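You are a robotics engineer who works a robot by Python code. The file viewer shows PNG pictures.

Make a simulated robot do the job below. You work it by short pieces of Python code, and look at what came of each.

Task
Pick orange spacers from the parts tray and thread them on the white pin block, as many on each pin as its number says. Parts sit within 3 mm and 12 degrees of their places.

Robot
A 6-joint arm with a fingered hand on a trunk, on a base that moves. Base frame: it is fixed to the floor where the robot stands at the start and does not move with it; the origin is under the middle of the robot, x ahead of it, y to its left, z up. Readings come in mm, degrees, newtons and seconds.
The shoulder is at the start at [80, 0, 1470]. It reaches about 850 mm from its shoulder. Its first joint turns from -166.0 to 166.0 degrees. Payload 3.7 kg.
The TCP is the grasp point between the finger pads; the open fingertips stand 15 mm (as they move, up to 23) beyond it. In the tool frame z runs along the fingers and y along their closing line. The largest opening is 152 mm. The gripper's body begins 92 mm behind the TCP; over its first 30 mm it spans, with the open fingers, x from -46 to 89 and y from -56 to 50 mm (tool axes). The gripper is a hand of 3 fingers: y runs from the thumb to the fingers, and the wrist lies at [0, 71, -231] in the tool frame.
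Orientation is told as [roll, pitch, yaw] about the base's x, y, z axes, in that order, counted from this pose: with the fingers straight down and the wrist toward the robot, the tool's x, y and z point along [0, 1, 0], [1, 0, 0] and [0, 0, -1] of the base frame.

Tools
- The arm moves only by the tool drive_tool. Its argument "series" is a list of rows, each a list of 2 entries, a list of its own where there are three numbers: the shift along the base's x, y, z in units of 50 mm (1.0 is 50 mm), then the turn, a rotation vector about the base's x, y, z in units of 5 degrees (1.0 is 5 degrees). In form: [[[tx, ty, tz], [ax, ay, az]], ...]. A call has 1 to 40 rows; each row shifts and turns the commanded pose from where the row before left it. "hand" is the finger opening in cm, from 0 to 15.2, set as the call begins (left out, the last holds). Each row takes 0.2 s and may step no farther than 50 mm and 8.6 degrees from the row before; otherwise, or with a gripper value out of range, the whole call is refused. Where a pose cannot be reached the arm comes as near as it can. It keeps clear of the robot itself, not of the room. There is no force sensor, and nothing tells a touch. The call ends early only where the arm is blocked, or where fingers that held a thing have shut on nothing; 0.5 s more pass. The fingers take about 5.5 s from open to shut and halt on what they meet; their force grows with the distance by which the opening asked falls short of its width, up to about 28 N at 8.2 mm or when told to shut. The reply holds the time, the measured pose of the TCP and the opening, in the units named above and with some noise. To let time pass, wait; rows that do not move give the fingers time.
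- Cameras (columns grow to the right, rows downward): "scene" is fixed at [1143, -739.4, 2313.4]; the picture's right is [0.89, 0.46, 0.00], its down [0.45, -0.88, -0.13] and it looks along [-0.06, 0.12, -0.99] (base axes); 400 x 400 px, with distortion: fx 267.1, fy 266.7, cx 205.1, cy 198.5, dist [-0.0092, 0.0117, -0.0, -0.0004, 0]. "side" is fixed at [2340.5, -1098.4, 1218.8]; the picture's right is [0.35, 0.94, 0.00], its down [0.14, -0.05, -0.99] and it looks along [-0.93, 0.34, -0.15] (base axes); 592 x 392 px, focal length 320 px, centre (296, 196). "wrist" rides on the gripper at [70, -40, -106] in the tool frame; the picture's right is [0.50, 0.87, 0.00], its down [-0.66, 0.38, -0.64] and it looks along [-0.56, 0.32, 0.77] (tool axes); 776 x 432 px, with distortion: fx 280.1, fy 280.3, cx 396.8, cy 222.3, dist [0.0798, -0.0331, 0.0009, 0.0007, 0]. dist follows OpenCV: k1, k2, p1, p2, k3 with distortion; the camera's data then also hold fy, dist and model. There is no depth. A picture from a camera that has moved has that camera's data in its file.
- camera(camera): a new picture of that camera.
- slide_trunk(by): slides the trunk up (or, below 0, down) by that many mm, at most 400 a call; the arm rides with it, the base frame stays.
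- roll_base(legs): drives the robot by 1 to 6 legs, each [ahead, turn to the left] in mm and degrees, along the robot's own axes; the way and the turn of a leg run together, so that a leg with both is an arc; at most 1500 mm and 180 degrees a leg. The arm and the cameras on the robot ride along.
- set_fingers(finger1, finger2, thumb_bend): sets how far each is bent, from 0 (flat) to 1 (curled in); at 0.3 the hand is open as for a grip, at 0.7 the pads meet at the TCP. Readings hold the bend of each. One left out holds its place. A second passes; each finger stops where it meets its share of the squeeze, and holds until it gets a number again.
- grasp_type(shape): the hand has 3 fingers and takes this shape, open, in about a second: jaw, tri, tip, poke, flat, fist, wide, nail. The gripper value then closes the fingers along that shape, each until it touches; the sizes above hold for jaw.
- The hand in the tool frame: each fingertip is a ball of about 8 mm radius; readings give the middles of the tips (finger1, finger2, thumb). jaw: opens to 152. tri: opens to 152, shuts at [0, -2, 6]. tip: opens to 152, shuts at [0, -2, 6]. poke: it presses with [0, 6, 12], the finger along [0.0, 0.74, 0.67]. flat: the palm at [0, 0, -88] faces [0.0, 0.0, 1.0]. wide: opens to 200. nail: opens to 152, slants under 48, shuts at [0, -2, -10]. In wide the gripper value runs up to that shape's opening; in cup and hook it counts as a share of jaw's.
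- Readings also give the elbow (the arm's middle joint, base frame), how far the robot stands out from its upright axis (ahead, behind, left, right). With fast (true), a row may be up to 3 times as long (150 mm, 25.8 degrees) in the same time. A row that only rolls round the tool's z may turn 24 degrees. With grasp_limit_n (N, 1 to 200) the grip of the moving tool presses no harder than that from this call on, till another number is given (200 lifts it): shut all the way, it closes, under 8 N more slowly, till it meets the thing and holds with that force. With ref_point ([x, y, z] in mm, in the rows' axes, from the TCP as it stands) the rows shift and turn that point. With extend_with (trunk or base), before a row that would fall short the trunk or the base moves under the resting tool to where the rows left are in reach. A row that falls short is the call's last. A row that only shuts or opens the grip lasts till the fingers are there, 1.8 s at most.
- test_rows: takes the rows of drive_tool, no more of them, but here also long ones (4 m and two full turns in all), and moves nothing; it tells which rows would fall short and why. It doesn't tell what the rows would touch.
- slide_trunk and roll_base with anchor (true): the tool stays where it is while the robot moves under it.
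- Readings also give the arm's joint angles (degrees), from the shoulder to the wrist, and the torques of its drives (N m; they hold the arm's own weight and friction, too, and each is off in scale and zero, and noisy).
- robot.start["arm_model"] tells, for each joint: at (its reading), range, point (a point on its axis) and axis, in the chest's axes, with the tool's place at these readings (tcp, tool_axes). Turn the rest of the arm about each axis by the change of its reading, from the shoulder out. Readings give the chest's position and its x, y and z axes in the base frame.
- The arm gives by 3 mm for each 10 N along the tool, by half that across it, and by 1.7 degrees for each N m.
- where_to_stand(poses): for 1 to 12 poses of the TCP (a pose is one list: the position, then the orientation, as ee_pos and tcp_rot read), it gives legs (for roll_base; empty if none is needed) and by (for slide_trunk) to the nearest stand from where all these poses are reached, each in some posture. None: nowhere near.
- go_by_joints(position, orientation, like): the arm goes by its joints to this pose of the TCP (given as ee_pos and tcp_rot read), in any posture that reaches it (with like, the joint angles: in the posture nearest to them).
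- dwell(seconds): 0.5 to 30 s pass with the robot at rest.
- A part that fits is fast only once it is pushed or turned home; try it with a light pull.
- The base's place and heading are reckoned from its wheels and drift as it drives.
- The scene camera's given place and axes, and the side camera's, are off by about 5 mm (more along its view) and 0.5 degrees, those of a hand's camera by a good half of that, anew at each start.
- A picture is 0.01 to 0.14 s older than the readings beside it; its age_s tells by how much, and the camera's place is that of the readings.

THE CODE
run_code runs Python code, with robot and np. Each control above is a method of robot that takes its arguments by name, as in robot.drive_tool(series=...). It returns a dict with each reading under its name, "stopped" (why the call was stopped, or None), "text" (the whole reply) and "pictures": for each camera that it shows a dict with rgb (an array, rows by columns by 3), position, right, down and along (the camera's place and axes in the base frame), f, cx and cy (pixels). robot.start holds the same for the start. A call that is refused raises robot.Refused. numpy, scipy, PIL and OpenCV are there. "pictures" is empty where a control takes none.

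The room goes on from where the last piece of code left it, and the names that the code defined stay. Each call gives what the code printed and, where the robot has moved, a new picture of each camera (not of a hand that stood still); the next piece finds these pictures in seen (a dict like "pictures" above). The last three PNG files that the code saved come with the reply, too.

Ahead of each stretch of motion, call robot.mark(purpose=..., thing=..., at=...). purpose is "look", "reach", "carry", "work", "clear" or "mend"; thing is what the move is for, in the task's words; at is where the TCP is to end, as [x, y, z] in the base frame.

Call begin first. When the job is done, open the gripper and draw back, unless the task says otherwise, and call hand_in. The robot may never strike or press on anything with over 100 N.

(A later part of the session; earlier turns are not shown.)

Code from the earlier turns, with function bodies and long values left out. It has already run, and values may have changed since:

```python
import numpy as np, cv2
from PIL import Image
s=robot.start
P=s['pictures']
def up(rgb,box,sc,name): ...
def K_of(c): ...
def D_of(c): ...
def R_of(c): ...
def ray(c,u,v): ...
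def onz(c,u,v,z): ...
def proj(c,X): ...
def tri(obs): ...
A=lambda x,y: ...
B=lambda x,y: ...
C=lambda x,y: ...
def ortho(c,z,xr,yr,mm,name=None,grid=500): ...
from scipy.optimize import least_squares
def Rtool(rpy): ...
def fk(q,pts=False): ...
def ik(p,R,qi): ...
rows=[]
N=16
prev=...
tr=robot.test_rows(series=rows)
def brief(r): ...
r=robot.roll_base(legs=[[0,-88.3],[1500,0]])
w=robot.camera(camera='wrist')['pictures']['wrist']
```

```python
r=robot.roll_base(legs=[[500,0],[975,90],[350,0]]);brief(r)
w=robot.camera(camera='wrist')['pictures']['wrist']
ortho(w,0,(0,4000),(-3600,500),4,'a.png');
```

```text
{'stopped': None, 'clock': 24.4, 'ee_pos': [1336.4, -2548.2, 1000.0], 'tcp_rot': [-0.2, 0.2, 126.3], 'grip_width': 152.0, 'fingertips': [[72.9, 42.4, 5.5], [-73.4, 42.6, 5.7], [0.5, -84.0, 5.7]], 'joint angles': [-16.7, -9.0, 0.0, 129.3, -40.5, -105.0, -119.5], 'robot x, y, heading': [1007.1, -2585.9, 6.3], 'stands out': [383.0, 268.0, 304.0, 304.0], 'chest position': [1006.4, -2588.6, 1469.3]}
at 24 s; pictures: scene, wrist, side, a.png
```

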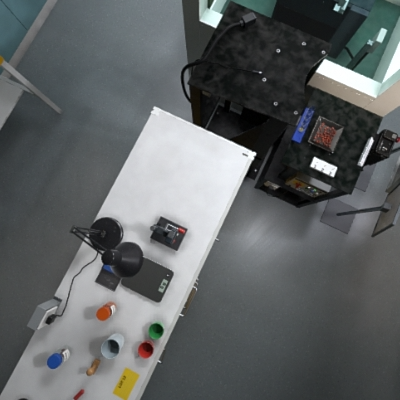

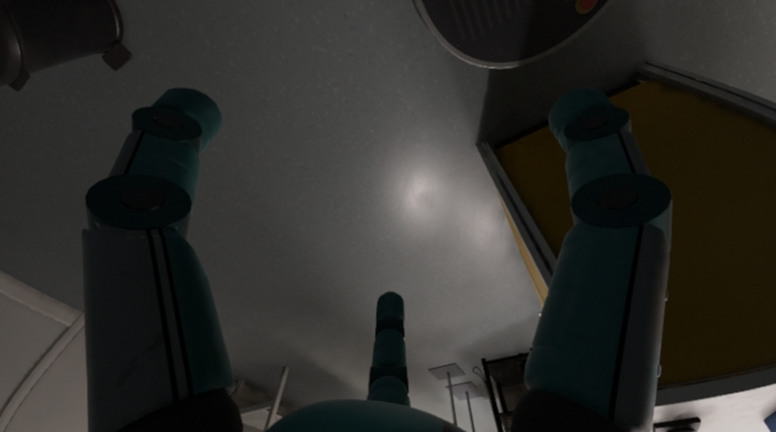

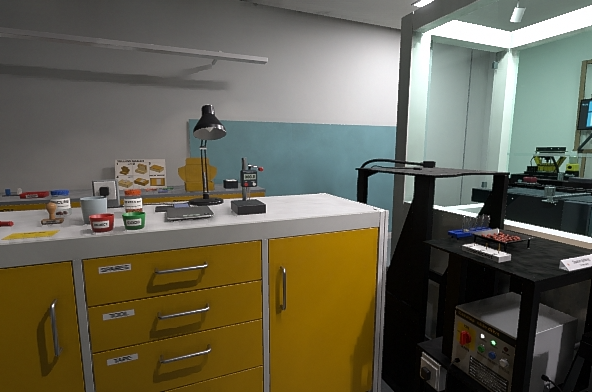

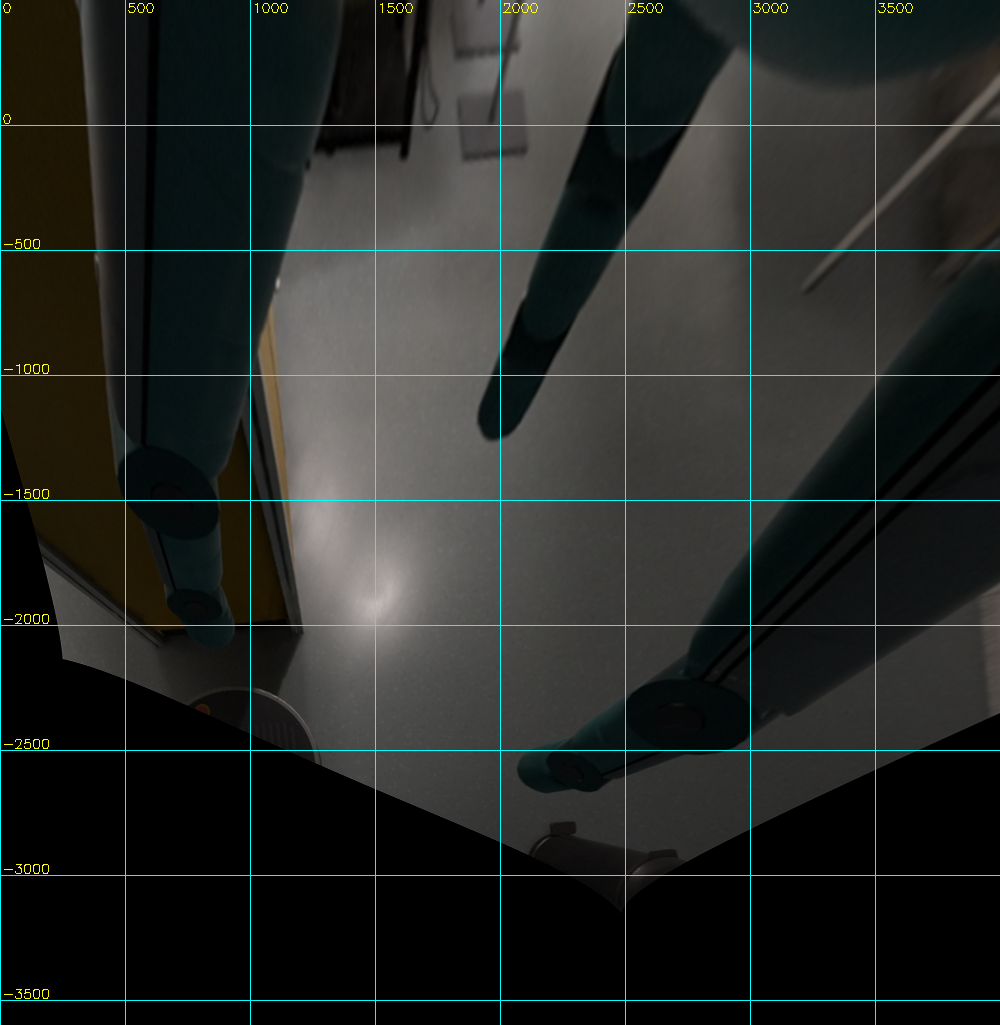

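```python
r=robot.roll_base(legs=[[100,0],[1060,87],[750,0]]);brief(r)
w=robot.camera(camera='wrist')['pictures']['wrist']
sc2=robot.camera(camera='scene')['pictures']['scene']
ortho(w,847,(800,2200),(-1200,500),2,'a.png',grid=200);
ortho(sc2,280,(800,2600),(-1800,500),2,'b.png',grid=200);
```

```text
{'stopped': None, 'clock': 34.4, 'ee_pos': [1594.3, -758.8, 999.0], 'tcp_rot': [-0.1, 0.1, -142.8], 'grip_width': 152.0, 'fingertips': [[72.9, 42.4, 5.5], [-73.4, 42.6, 5.7], [0.5, -84.0, 5.7]], 'joint angles': [-16.8, -9.1, 0.0, 129.3, -40.5, -105.0, -119.4], 'robot x, y, heading': [1635.7, -1083.5, 97.3], 'stands out': [384.0, 268.0, 304.0, 304.0], 'chest position': [1639.5, -1086.2, 1469.4]}
at 34 s; pictures: scene, wrist, side, a.png, b.png
```

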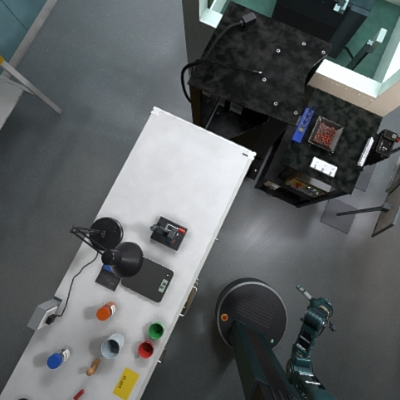

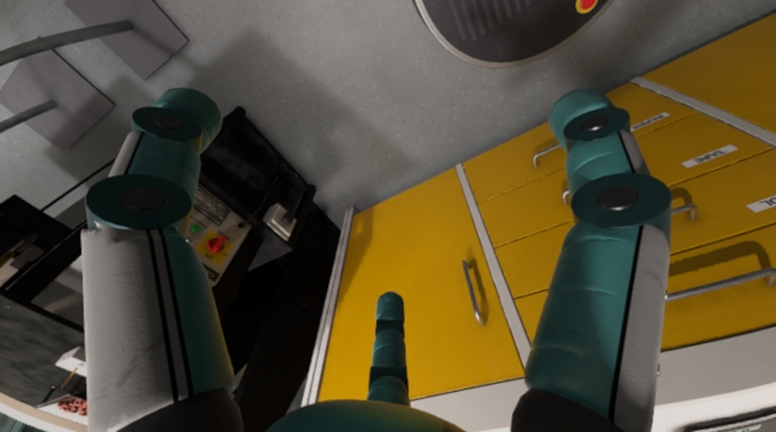

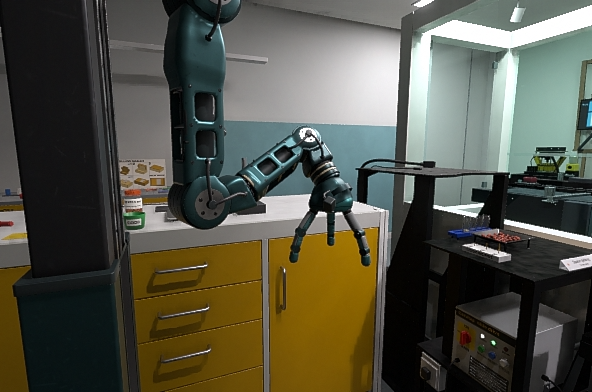

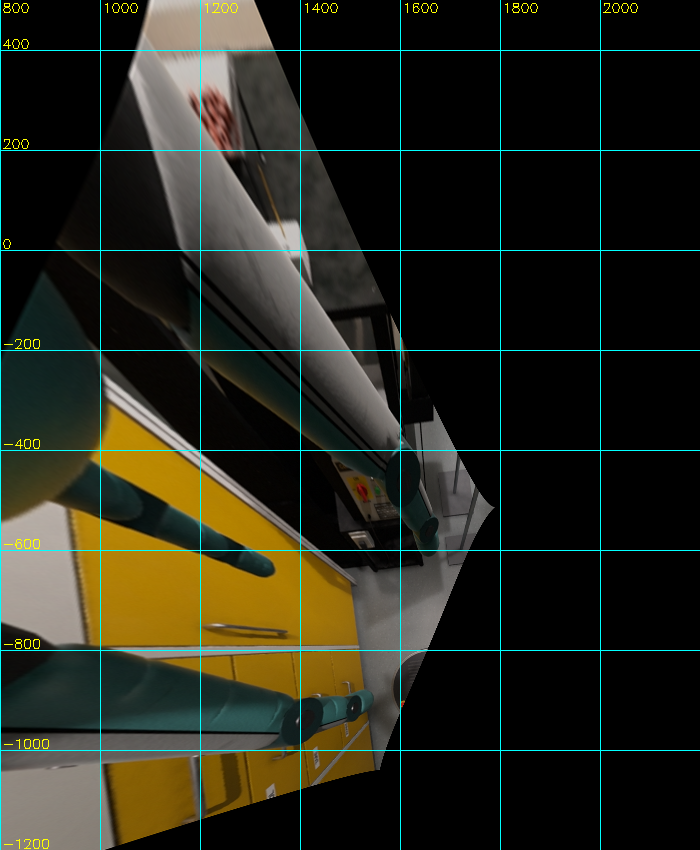

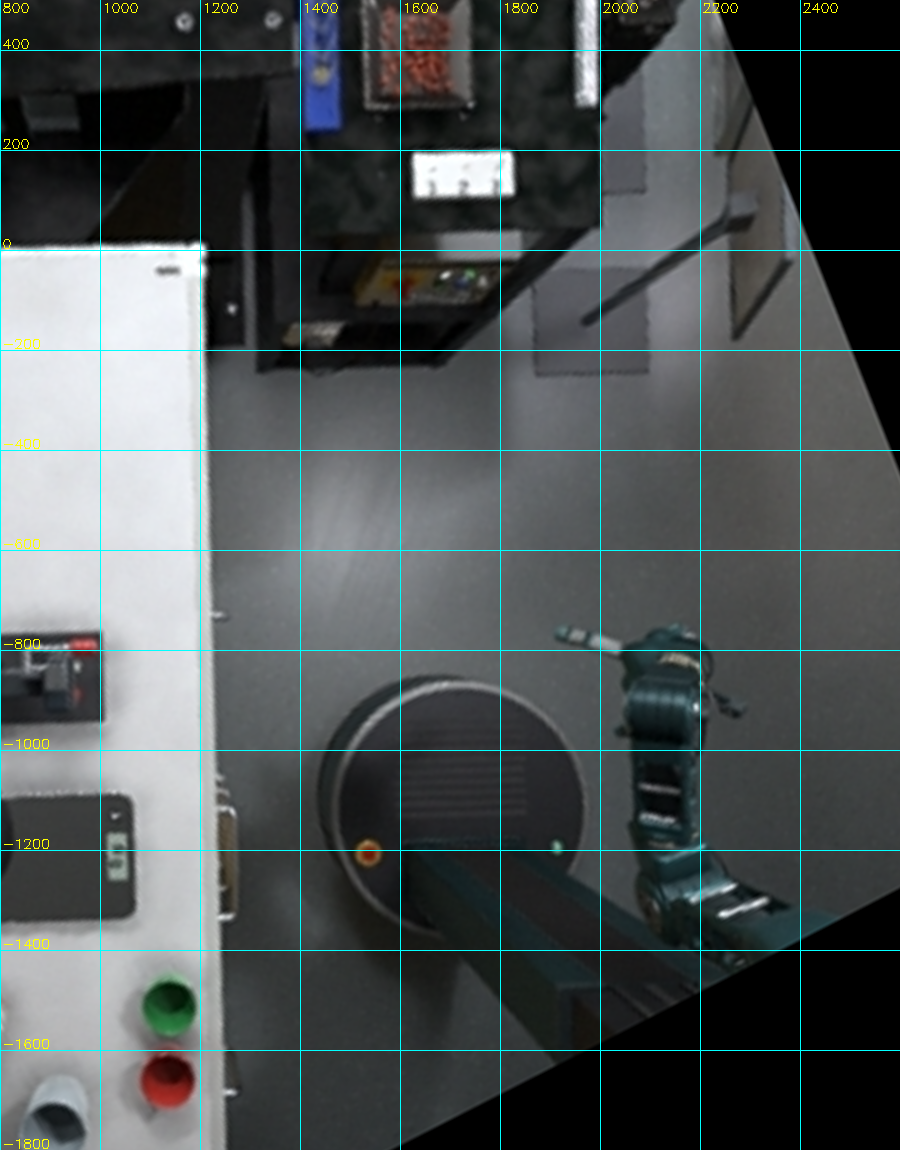

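```python
print(onz(w,240,106,0),onz(w,189,40,0),onz(w,348,207,0))
robot.mark(purpose='reach',thing='parts tray',at=[1380,-180,1000])
r=robot.roll_base(legs=[[150,8.5],[450,0]]);brief(r)
w0=robot.camera(camera='wrist')['pictures']['wrist']
up(w0['rgb'],(0,0,776,432),2,'a.png')
```

```text
[1565.9 -105.3    0. ] [1787.7 -103.8    0. ] [ 997.4 -243.9    0. ]
{'stopped': None, 'clock': 38.3, 'ee_pos': [1385.3, -188.0, 998.7], 'tcp_rot': [-0.1, 0.1, -133.7], 'grip_width': 152.0, 'fingertips': [[72.9, 42.4, 5.5], [-73.4, 42.6, 5.7], [0.5, -84.0, 5.7]], 'joint angles': [-16.9, -9.1, 0.0, 129.3, -40.5, -105.0, -119.3], 'robot x, y, heading': [1480.6, -500.2, 106.7], 'stands out': [384.0, 268.0, 304.0, 304.0], 'chest position': [1482.2, -504.8, 1469.4]}
at 38 s; pictures: scene, wrist, side, a.png
```

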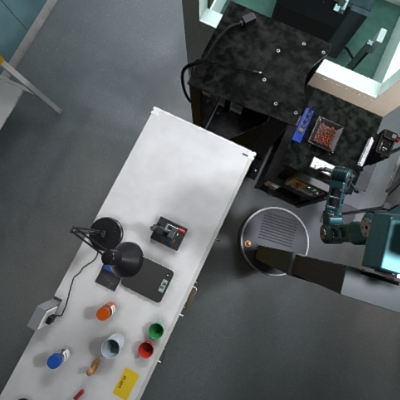

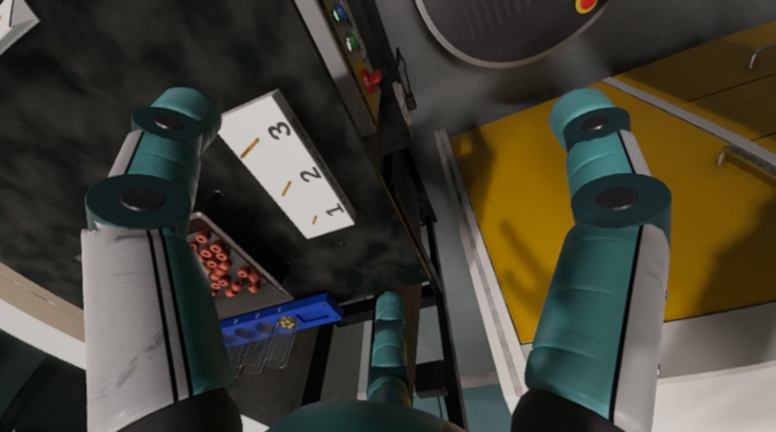

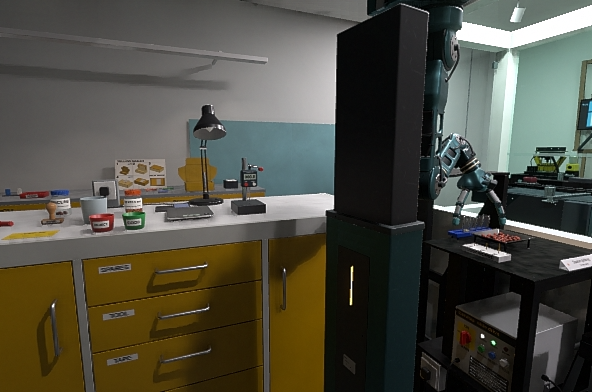

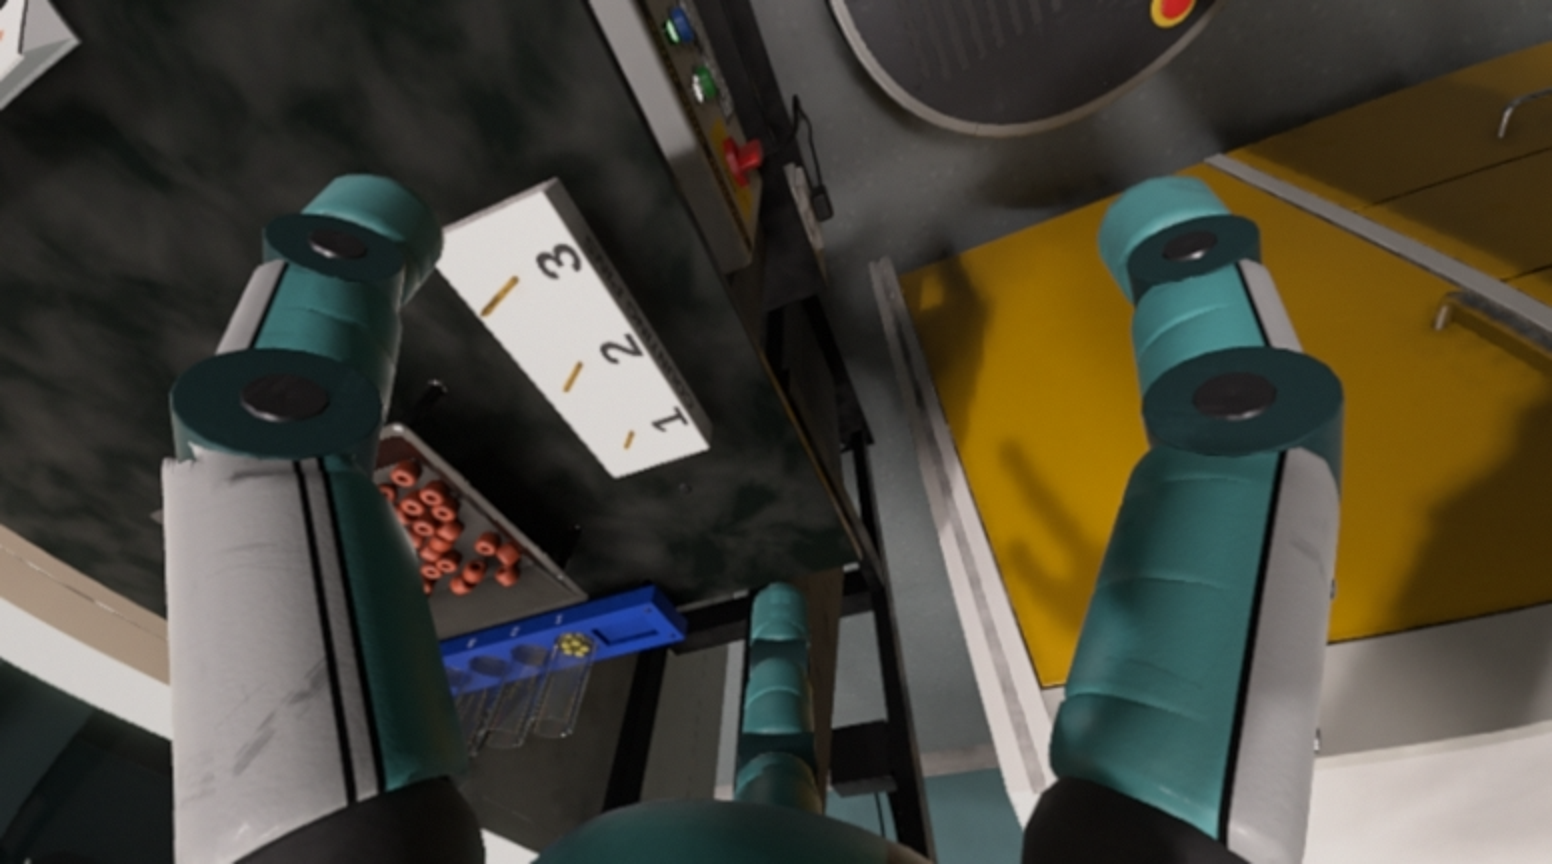

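```python
rr=robot.camera(camera='wrist');print(rr.keys(),rr['text'])
def snap(n=6,cam='wrist'):
    L=[robot.camera(camera=cam)['pictures'][cam] for _ in range(n)]
    c=dict(L[0]);c['f32']=np.mean([l['rgb'].astype(np.float32) for l in L],0);c['rgb']=np.round(c['f32']).astype(np.uint8)
    for k in('position','right','down','along'): c[k]=np.mean([l[k] for l in L],0)
    c['sd']=np.std([l['position'] for l in L],0),np.degrees(np.std([l['along'] for l in L],0))
    return c
np.set_printoptions(precision=2,suppress=True)
w0=snap(10);print(w0['position'],w0['sd'])
for n,p in dict(p3=(516,279),p2=(580,364),p1=(632,433),c1=(545,184),c2=(708,447),c3=(616,477)).items(): print(n,onz(w0,p[0]/2-.5,p[1]/2-.5,871))
for n,p in dict(t1=(397,425),t2=(588,598)).items(): print(n,onz(w0,p[0]/2-.5,p[1]/2-.5,889))
up(w0['rgb'],(170,80,370,320),5,'a.png')
```

```text
dict_keys(['stopped', 'text', 'taken', 'pictures']) taken
[1464.  -207.8 1105. ] (array([0., 0., 0.]), array([0., 0., 0.]))
p3 [1391.75  -65.98  871.  ]
p2 [1346.83  -71.89  871.  ]
p1 [1301.45  -78.08  871.  ]
c1 [1423.29  -97.97  871.  ]
c2 [1282.7  -114.08  871.  ]
c3 [1273.72  -55.91  871.  ]
t1 [1344.31   17.28  889.  ]
t2 [1194.07   -4.51  889.  ]
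at 38 s; pictures: a.png
```

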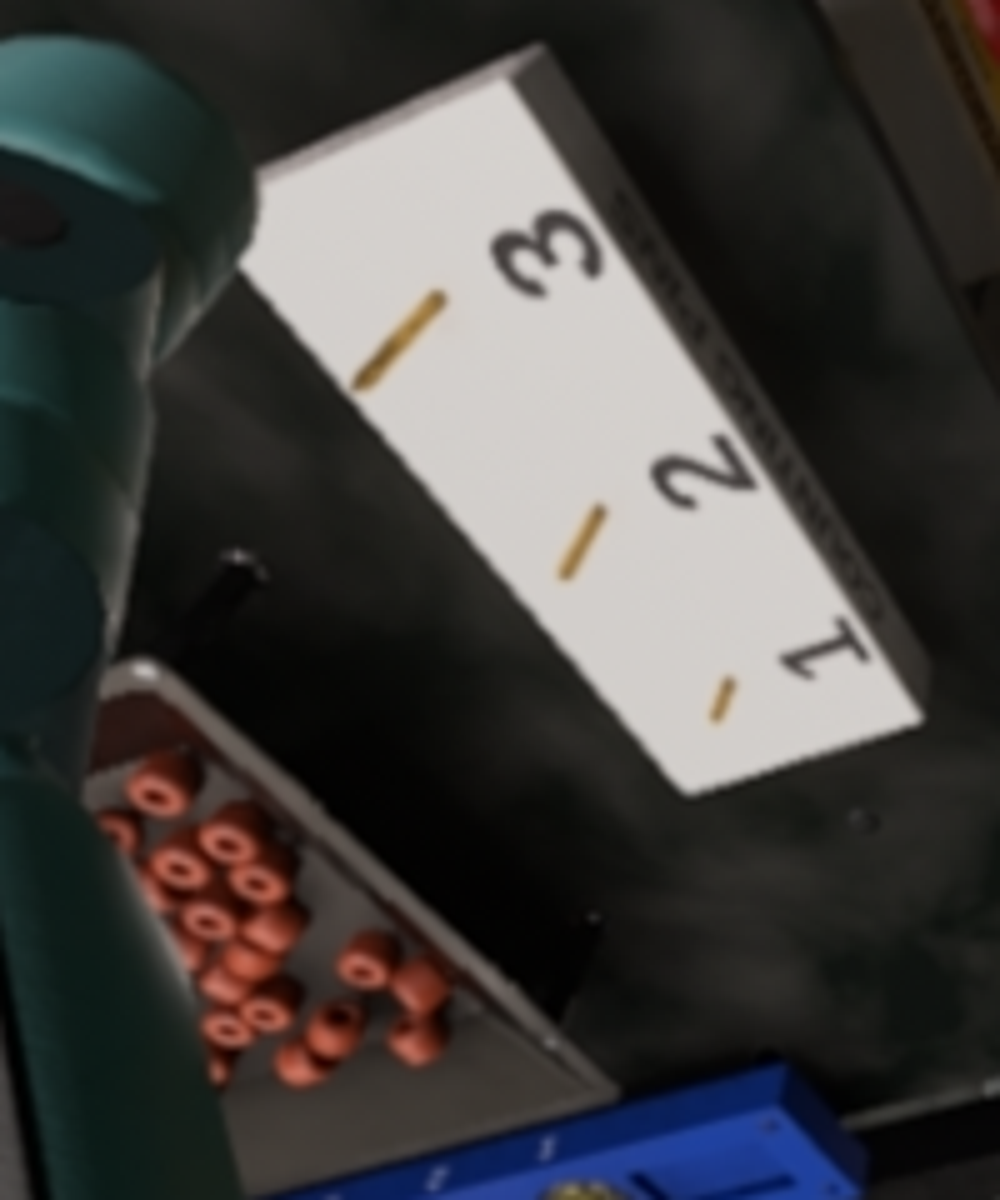

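```python
Z=lambda x,y:(170+x/5-.5,80+y/5-.5)
for b,t in [((441,296),(361,386)),((601,510),(565,577)),((731,681),(715,720))]:
    pb=onz(w0,*Z(*b),871)
    f=least_squares(lambda h:proj(w0,pb+[0,0,h[0]])[0]-Z(*t),[10]);print(pb,f.x,f.fun)
def drawcyl(im,c,X,rad,h,box,scl,col=(0,255,0),hole=None):
    th=np.linspace(0,2*np.pi,48)
    rings=[(rad,0),(rad,-h)]+([(hole,0)] if hole else [])
    for rd,dz in rings:
        pts=proj(c,np.array(X)+np.c_[rd*np.cos(th),rd*np.sin(th),0*th+dz])
        pts=(pts+.5-box[:2])*scl
        cv2.polylines(im,[np.round(pts*16).astype(np.int32)],False,col,1,cv2.LINE_AA,4)
def crop(c,box,scl,gam=1):
    im=np.array(Image.fromarray(c['rgb']).crop(box).resize((int((box[2]-box[0])*scl),int((box[3]-box[1])*scl)),Image.BICUBIC))
    if gam!=1: im=(255*(im/255.)**gam).astype(np.uint8)
    return im
box=(185,220,275,305);im=crop(w0,box,13,.7)
for p in [(157,795),(364,967)]:
    X=onz(w0,*Z(*p),882);print(X);drawcyl(im,w0,X,5,8,box,13,hole=2)
Image.fromarray(im).save('a.png')
```

```text
[1391.95  -66.29  871.  ] [32.89] [-0.19 -0.17]
[1346.79  -72.08  871.  ] [22.58] [-0.16 -0.09]
[1301.78  -78.46  871.  ] [13.07] [0.35 0.13]
[1308.69   45.62  882.  ]
[1248.01   36.51  882.  ]
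at 38 s; pictures: a.png
```

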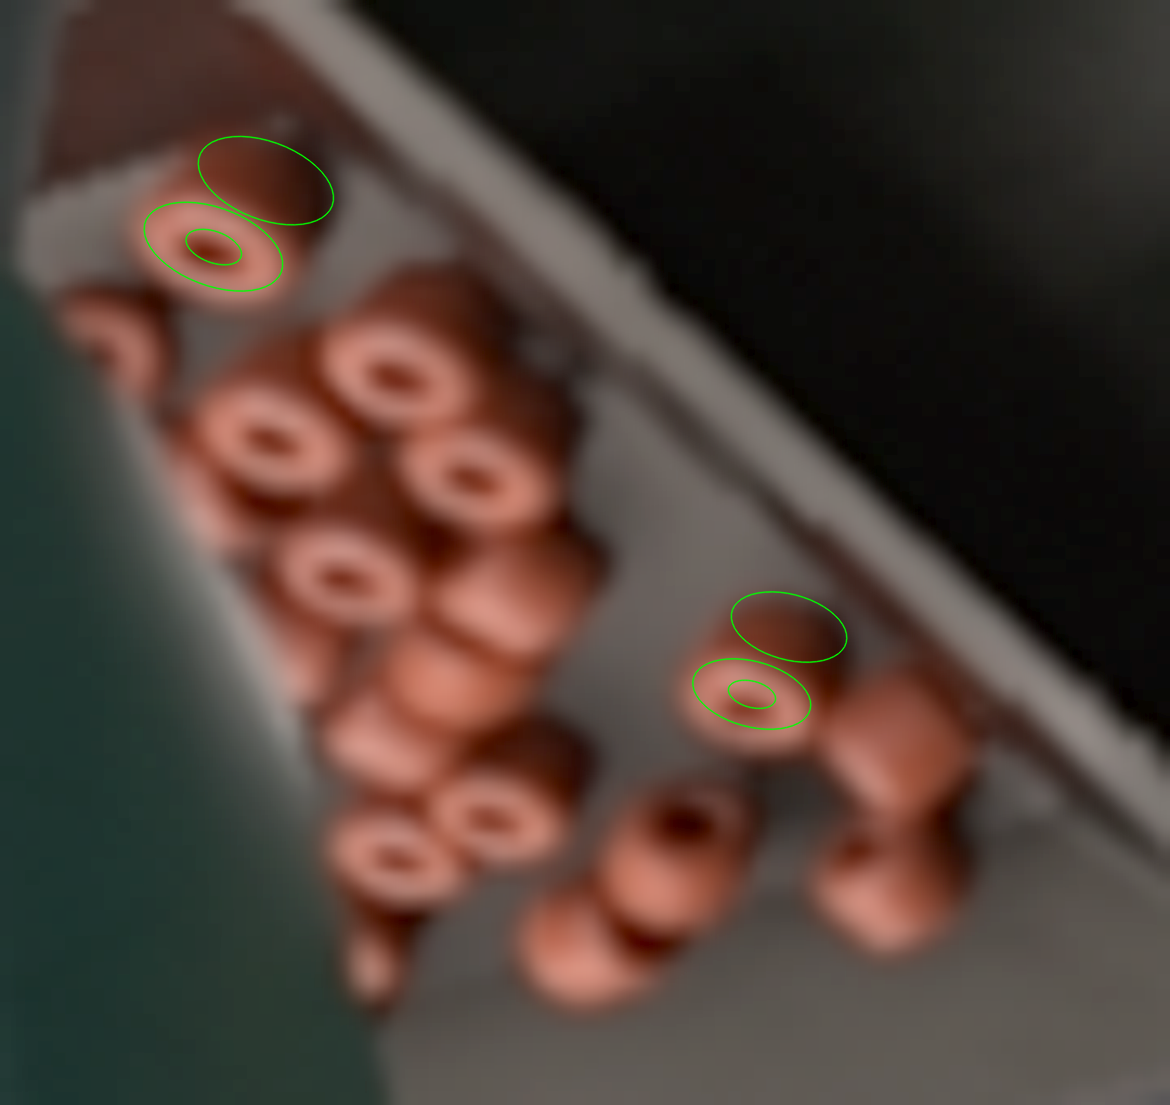

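```python
def path_rows(pts,dyaw=0,step=20,nmin=2,ease=True):
    # pts: list of cumulative offsets from the present commanded place
    Q=np.vstack([np.zeros(3)]+[np.array(p,float) for p in pts])
    d=np.r_[0,np.cumsum(np.linalg.norm(np.diff(Q,axis=0),axis=1))]
    n=int(max(nmin,np.ceil(d[-1]/step),np.ceil(abs(dyaw)/6)))
    t=np.linspace(0,1,n+1)
    if ease: t=.5*t+.5*t*t*(3-2*t)
    X=np.stack([np.interp(t*d[-1],d,Q[:,k]) for k in range(3)],1)
    return [[[float(v) for v in (X[i+1]-X[i])/50],[0,0,float(dyaw*(t[i+1]-t[i])/5)]] for i in range(n)]
cmd=np.array([1385.5,-187.8,998.8]);cyaw=-133.5
LOG=[]
def go(pts,yaw=None,step=20,nmin=2,**kw):
    global cmd,cyaw
    pts=np.atleast_2d(np.array(pts,float))
    dy=0 if yaw is None else yaw-cyaw
    r=robot.drive_tool(series=path_rows(pts-cmd,dy,step,nmin),**kw)
    cmd=pts[-1].copy();cyaw+=dy
    LOG.append((cmd.copy(),cyaw,{k:v for k,v in r.items() if k!='pictures'}))
    print('cmd',cmd,round(cyaw,1),{k:r.get(k) for k in ('stopped','clock','ee_pos','tcp_rot','grip_width','fingertips','joint angles','joint torques','chest position')})
    return r
robot.mark(purpose='reach',thing='orange spacer in the parts tray',at=[1275,60,1040])
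r=robot.grasp_type(shape='tip');brief(r)
r=go([1275,60,1040],hand=2.2,step=16)
w1=snap(4)
up(w1['rgb'],(0,0,776,432),2,'a.png')
```

```text
{'stopped': None, 'clock': 39.2, 'ee_pos': [1384.3, -186.7, 998.4], 'tcp_rot': [0.0, 0.1, -133.6], 'grip_width': 152.0, 'fingertips': [[72.9, 42.4, 5.5], [-73.4, 42.6, 5.7], [0.5, -84.0, 5.7]], 'joint angles': [-16.9, -9.1, 0.0, 129.3, -40.5, -105.0, -119.3], 'robot x, y, heading': [1480.6, -500.2, 106.7], 'stands out': [386.0, 268.0, 304.0, 304.0], 'chest position': [1482.1, -502.1, 1469.2]}
cmd [1275.   60. 1040.] -133.5 {'stopped': None, 'clock': 43.2, 'ee_pos': [1273.7, 60.8, 1039.8], 'tcp_rot': [0.0, 0.1, -133.6], 'grip_width': 21.8, 'fingertips': [[16.9, 10.0, 6.2], [-17.1, 9.9, 6.0], [0.2, -19.4, 5.6]], 'joint angles': [-11.8, 37.3, 0.0, 71.4, -37.8, -93.1, -115.6], 'joint torques': [0.52, 12.55, -0.38, 4.37, -0.41, 0.18, -0.09], 'chest position': [1482.1, -502.3, 1469.2]}
at 43 s; pictures: scene, wrist, side, a.png
```

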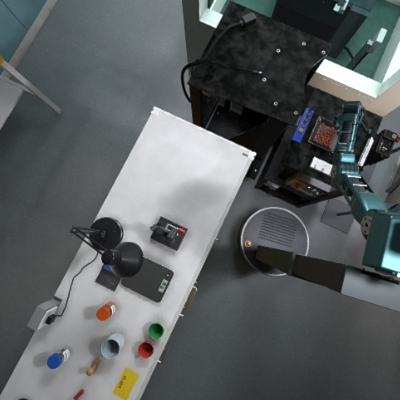

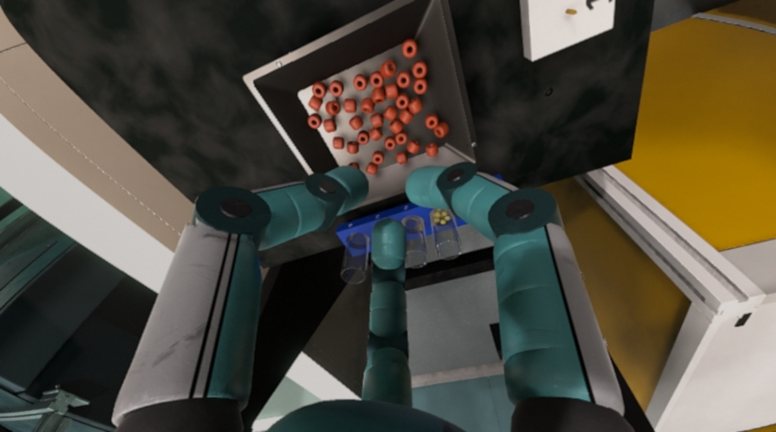

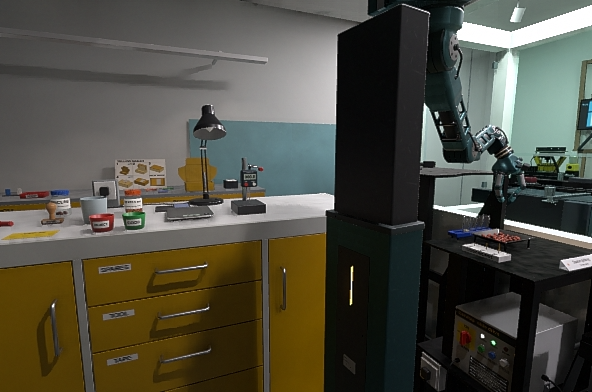

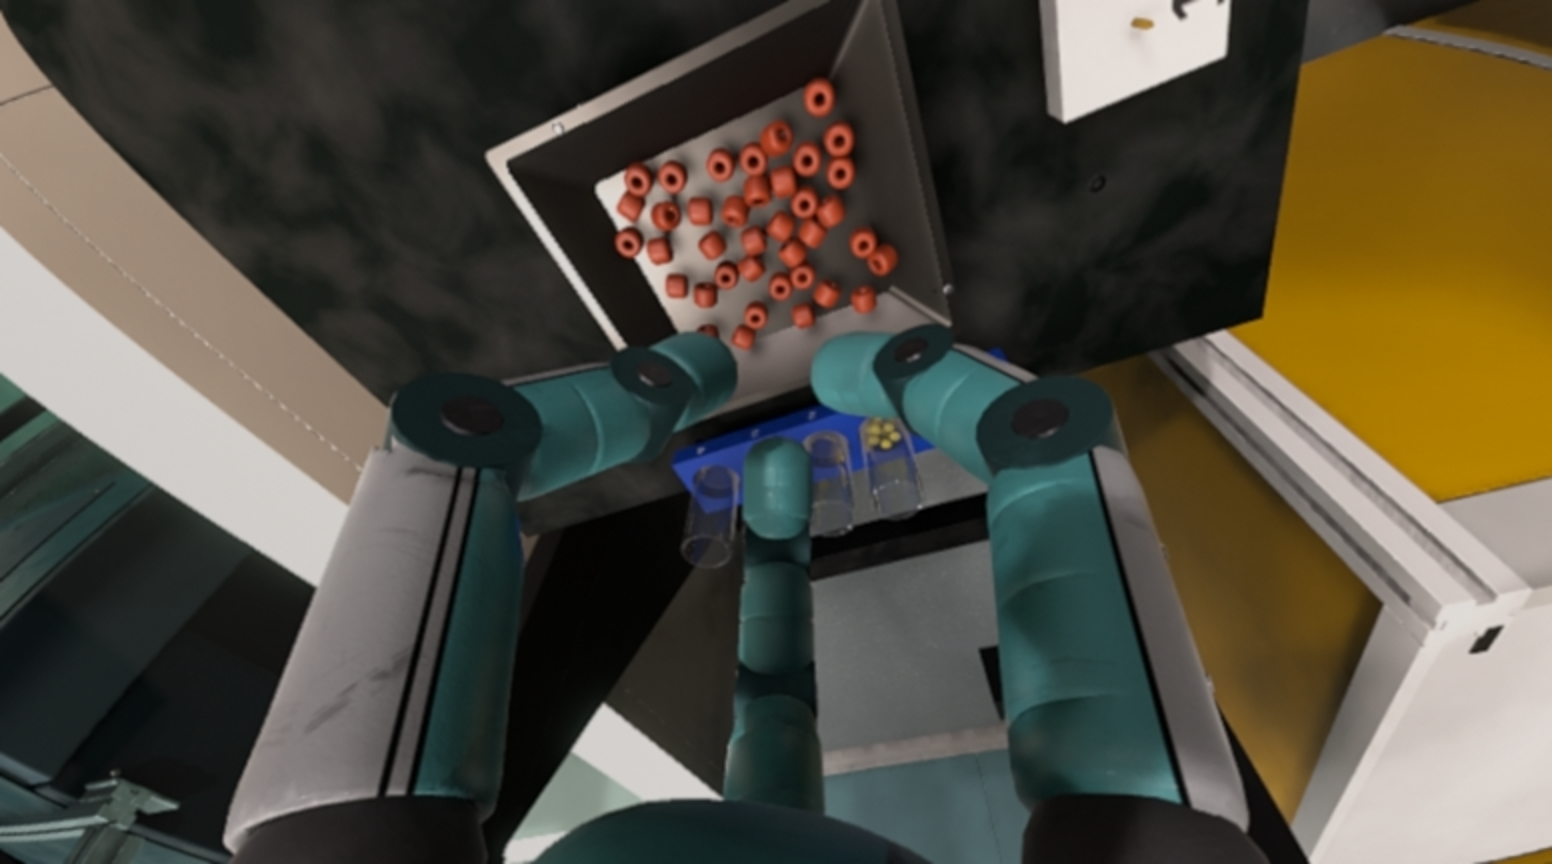

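```python
robot.mark(purpose='reach',thing='orange spacer in the parts tray',at=[1275,60,940])
r=robot.slide_trunk(by=-100);brief(r)
cmd=cmd+[0,0,-100];LOG.append((cmd.copy(),cyaw,{k:v for k,v in r.items() if k!='pictures'}))
w2=snap(4)
Image.fromarray(crop(w2,(220,20,540,260),4.5,.8)).save('a.png')
Image.fromarray(crop(w1,(280,20,480,190),6,.8)).save('b.png')
print(w1['position'],w2['position'])
```

```text
{'stopped': None, 'clock': 44.9, 'ee_pos': [1274.8, 60.3, 939.9], 'tcp_rot': [-0.1, 0.1, -133.6], 'grip_width': 21.8, 'fingertips': [[16.9, 10.0, 6.2], [-17.1, 9.9, 6.0], [0.2, -19.4, 5.6]], 'joint angles': [-11.9, 37.2, 0.0, 71.4, -37.8, -93.1, -115.5], 'robot x, y, heading': [1480.6, -500.2, 106.7], 'stands out': [649.0, 268.0, 304.0, 304.0], 'chest position': [1482.3, -502.6, 1370.9]}
[1352.8   41.4 1145.1] [1354.4   41.2 1045.1]
at 45 s; pictures: scene, wrist, side, a.png, b.png
```

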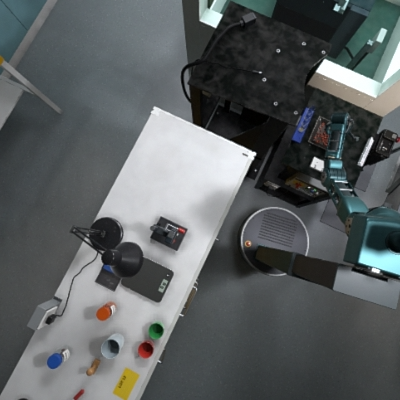

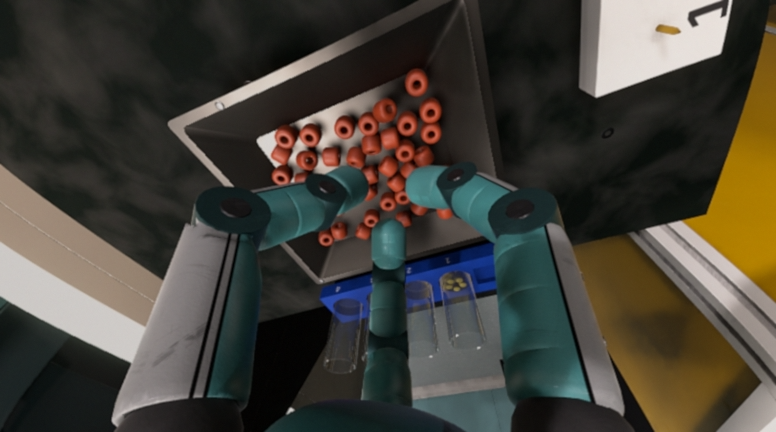

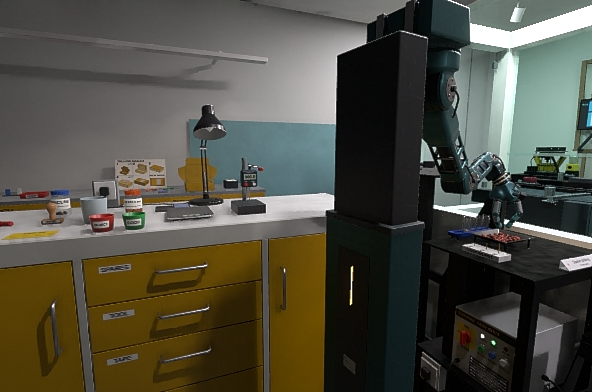

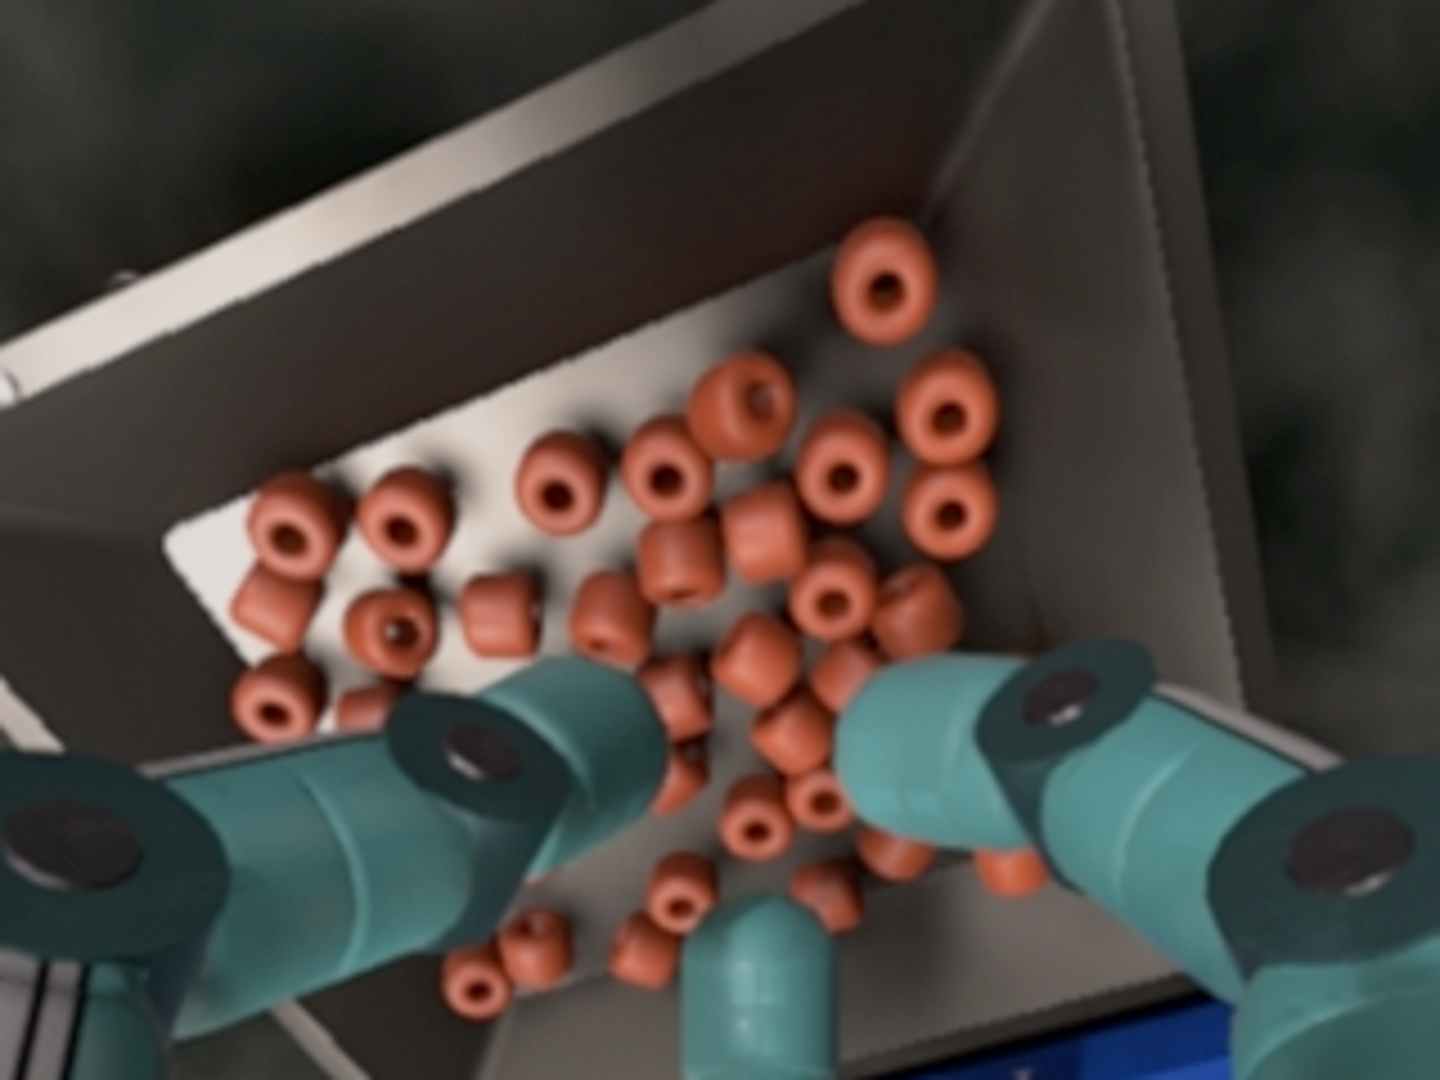

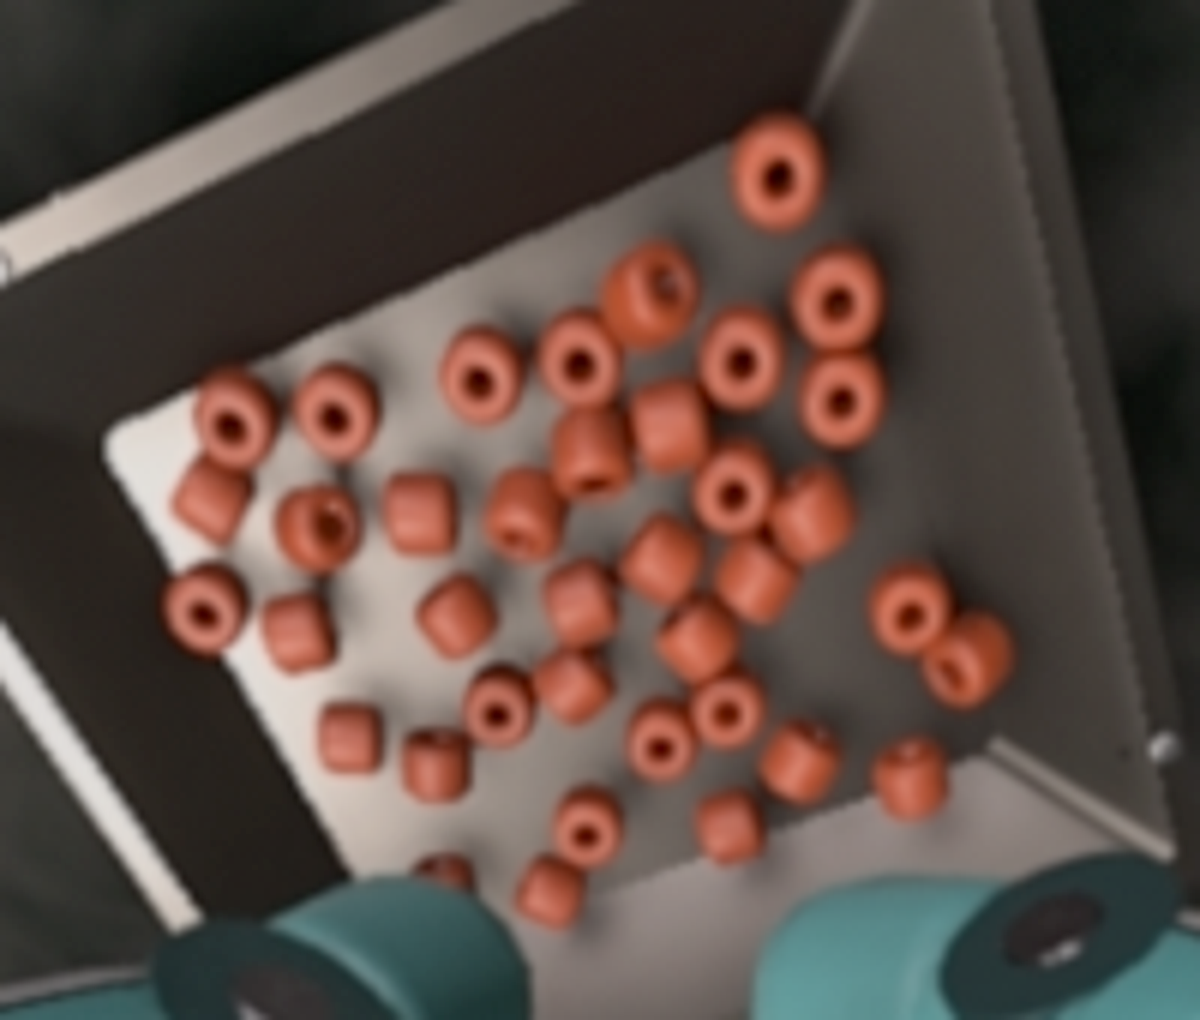

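```python
Z0=Z
Z1=lambda x,y:(280+x/6-.5,20+y/6-.5)
Z2=lambda x,y:(220+x/4.5-.5,20+y/4.5-.5)
def hole(c,uv,rad=3.6):
    # centroid of the dark bore
    g=c['f32'][...,0];u,v=uv
    for _ in range(4):
        k=8;xs=np.arange(-rad,rad+1e-6,1/k);X,Y=np.meshgrid(xs,xs)
        G=cv2.remap(g,(X+u).astype(np.float32),(Y+v).astype(np.float32),cv2.INTER_CUBIC);m=X*X+Y*Y<=rad*rad
        hi=np.percentile(G[m],90);lo=G[m].min();W=np.clip((lo+.75*(hi-lo)-G)/(.3*(hi-lo)),0,1)*m
        u+=(W*X).sum()/W.sum();v+=(W*Y).sum()/W.sum()
    return u,v
H={'a':[(157,795),(779,177),(885,289)],'b':[(227,845),(837,302),(949,417)],'c':[(257,884),(841,401),(951,513)],'d':[(179,869),(741,362),(844,478)],
'e':[(207,922),(734,493),(833,603)],'f':[None,(579,363),(667,479)],'g':[None,(479,381),(557,495)],'h':[None,(335,418),(401,530)],'i':[None,(231,425),(290,538)],
'j':[None,(204,613),(273,712)],'k':[(228,1030),(661,748),(756,830)],'l':[(264,1015),(728,712),(824,802)],'m':[None,(586,834),(680,906)],'n':[None,(497,714),None],'o':[(364,967),(910,615),None],'p':[None,None,(477,990)]}
V=[w0,w1,w2];OBS={}
for n,l in H.items():
    OBS[n]={i:hole(V[i],[Z0,Z1,Z2][i](*p),[3.2,4,5.5][i] if n not in 'klmp' else [3,3.5,4.3][i]) for i,p in enumerate(l) if p}
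    if len(OBS[n])>1: print(n,tri([(V[i],*uv) for i,uv in OBS[n].items()]))
# nominal camera in the tool frame
def cam_in_tool(c,rd):
    Rt=Rtool(rd['tcp_rot']);return Rt.T@(c['position']-rd['ee_pos']),R_of(c)@Rt
print(cam_in_tool(P['wrist'],s));print(cam_in_tool(w2,LOG[-1][2]))
a=np.radians(-30);e=np.radians(40)
al=np.array([-np.cos(a)*np.sin(e),-np.sin(a)*np.sin(e),np.cos(e)]);ri=np.array([.5,np.sqrt(.75),0]);dn=np.cross(al,ri)
CT=dict(w2);CT.update(position=np.array([70,-40.2,-106.]),right=ri,down=dn,along=al);print(R_of(CT).round(4).tolist())
def drawball(im,c,X,rad,box,scl,col=(255,255,0)):
    X=np.array(X,float);d=X-c['position'];L=np.linalg.norm(d);d/=L;e1=np.cross(d,c['down']);e1/=np.linalg.norm(e1);e2=np.cross(d,e1)
    th=np.linspace(0,2*np.pi,60);rr=rad/np.sqrt(1-(rad/L)**2)
    pts=(proj(c,X+rr*(np.outer(np.cos(th),e1)+np.outer(np.sin(th),e2)))+.5-box[:2])*scl
    cv2.polylines(im,[np.round(pts*16).astype(np.int32)],False,col,1,cv2.LINE_AA,4)
box=(300,150,480,285);im=crop(w1,box,8,.8)
for t in LOG[-1][2]['fingertips']: drawball(im,CT,t,8,box,8)
Image.fromarray(im).save('a.png')
Image.fromarray(crop(w2,(570,0,750,150),7)).save('b.png')
Image.fromarray(crop(w1,(510,0,630,105),10)).save('c.png')
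```

```text
a (array([1312.07,   41.35,  887.56]), [1.0, 0.8, 1.6])
b (array([1296.01,   36.51,  886.97]), [1.2, 0.7, 1.7])
c (array([1284.19,   38.2 ,  888.13]), [1.4, 0.6, 1.9])
d (array([1292.31,   50.57,  888.68]), [1.6, 0.6, 2.0])
e (array([1276.07,   55.4 ,  889.54]), [2.0, 0.7, 2.4])
f (array([1293.25,   75.18,  871.48]), [0.3, 0.3])
g (array([1295.01,   90.12,  873.21]), [0.4, 0.4])
h (array([1296.16,  111.88,  876.26]), [0.6, 0.6])
i (array([1298.83,  126.83,  877.52]), [0.6, 0.6])
j (array([1274.62,  142.18,  878.23]), [0.6, 0.6])
k (array([1241.03,   75.37,  888.84]), [2.4, 0.6, 2.7])
l (array([1243.88,   63.82,  888.09]), [2.0, 0.5, 2.3])
m (array([1223.39,   94.17,  877.43]), [0.0, 0.0])
o (array([1250.47,   33.46,  885.6 ]), [0.3, 0.3])
(array([  68.53,  -40.03, -106.07]), array([[ 0.5 ,  0.86,  0.  ],
       [-0.66,  0.38, -0.64],
       [-0.56,  0.32,  0.77]]))
(array([  70.63,  -41.25, -105.25]), array([[ 0.5 ,  0.87,  0.  ],
       [-0.66,  0.38, -0.64],
       [-0.56,  0.32,  0.77]]))
[[0.5, 0.866, 0.0], [-0.6634, 0.383, -0.6428], [-0.5567, 0.3214, 0.766]]
at 45 s; pictures: a.png, b.png, c.png
```

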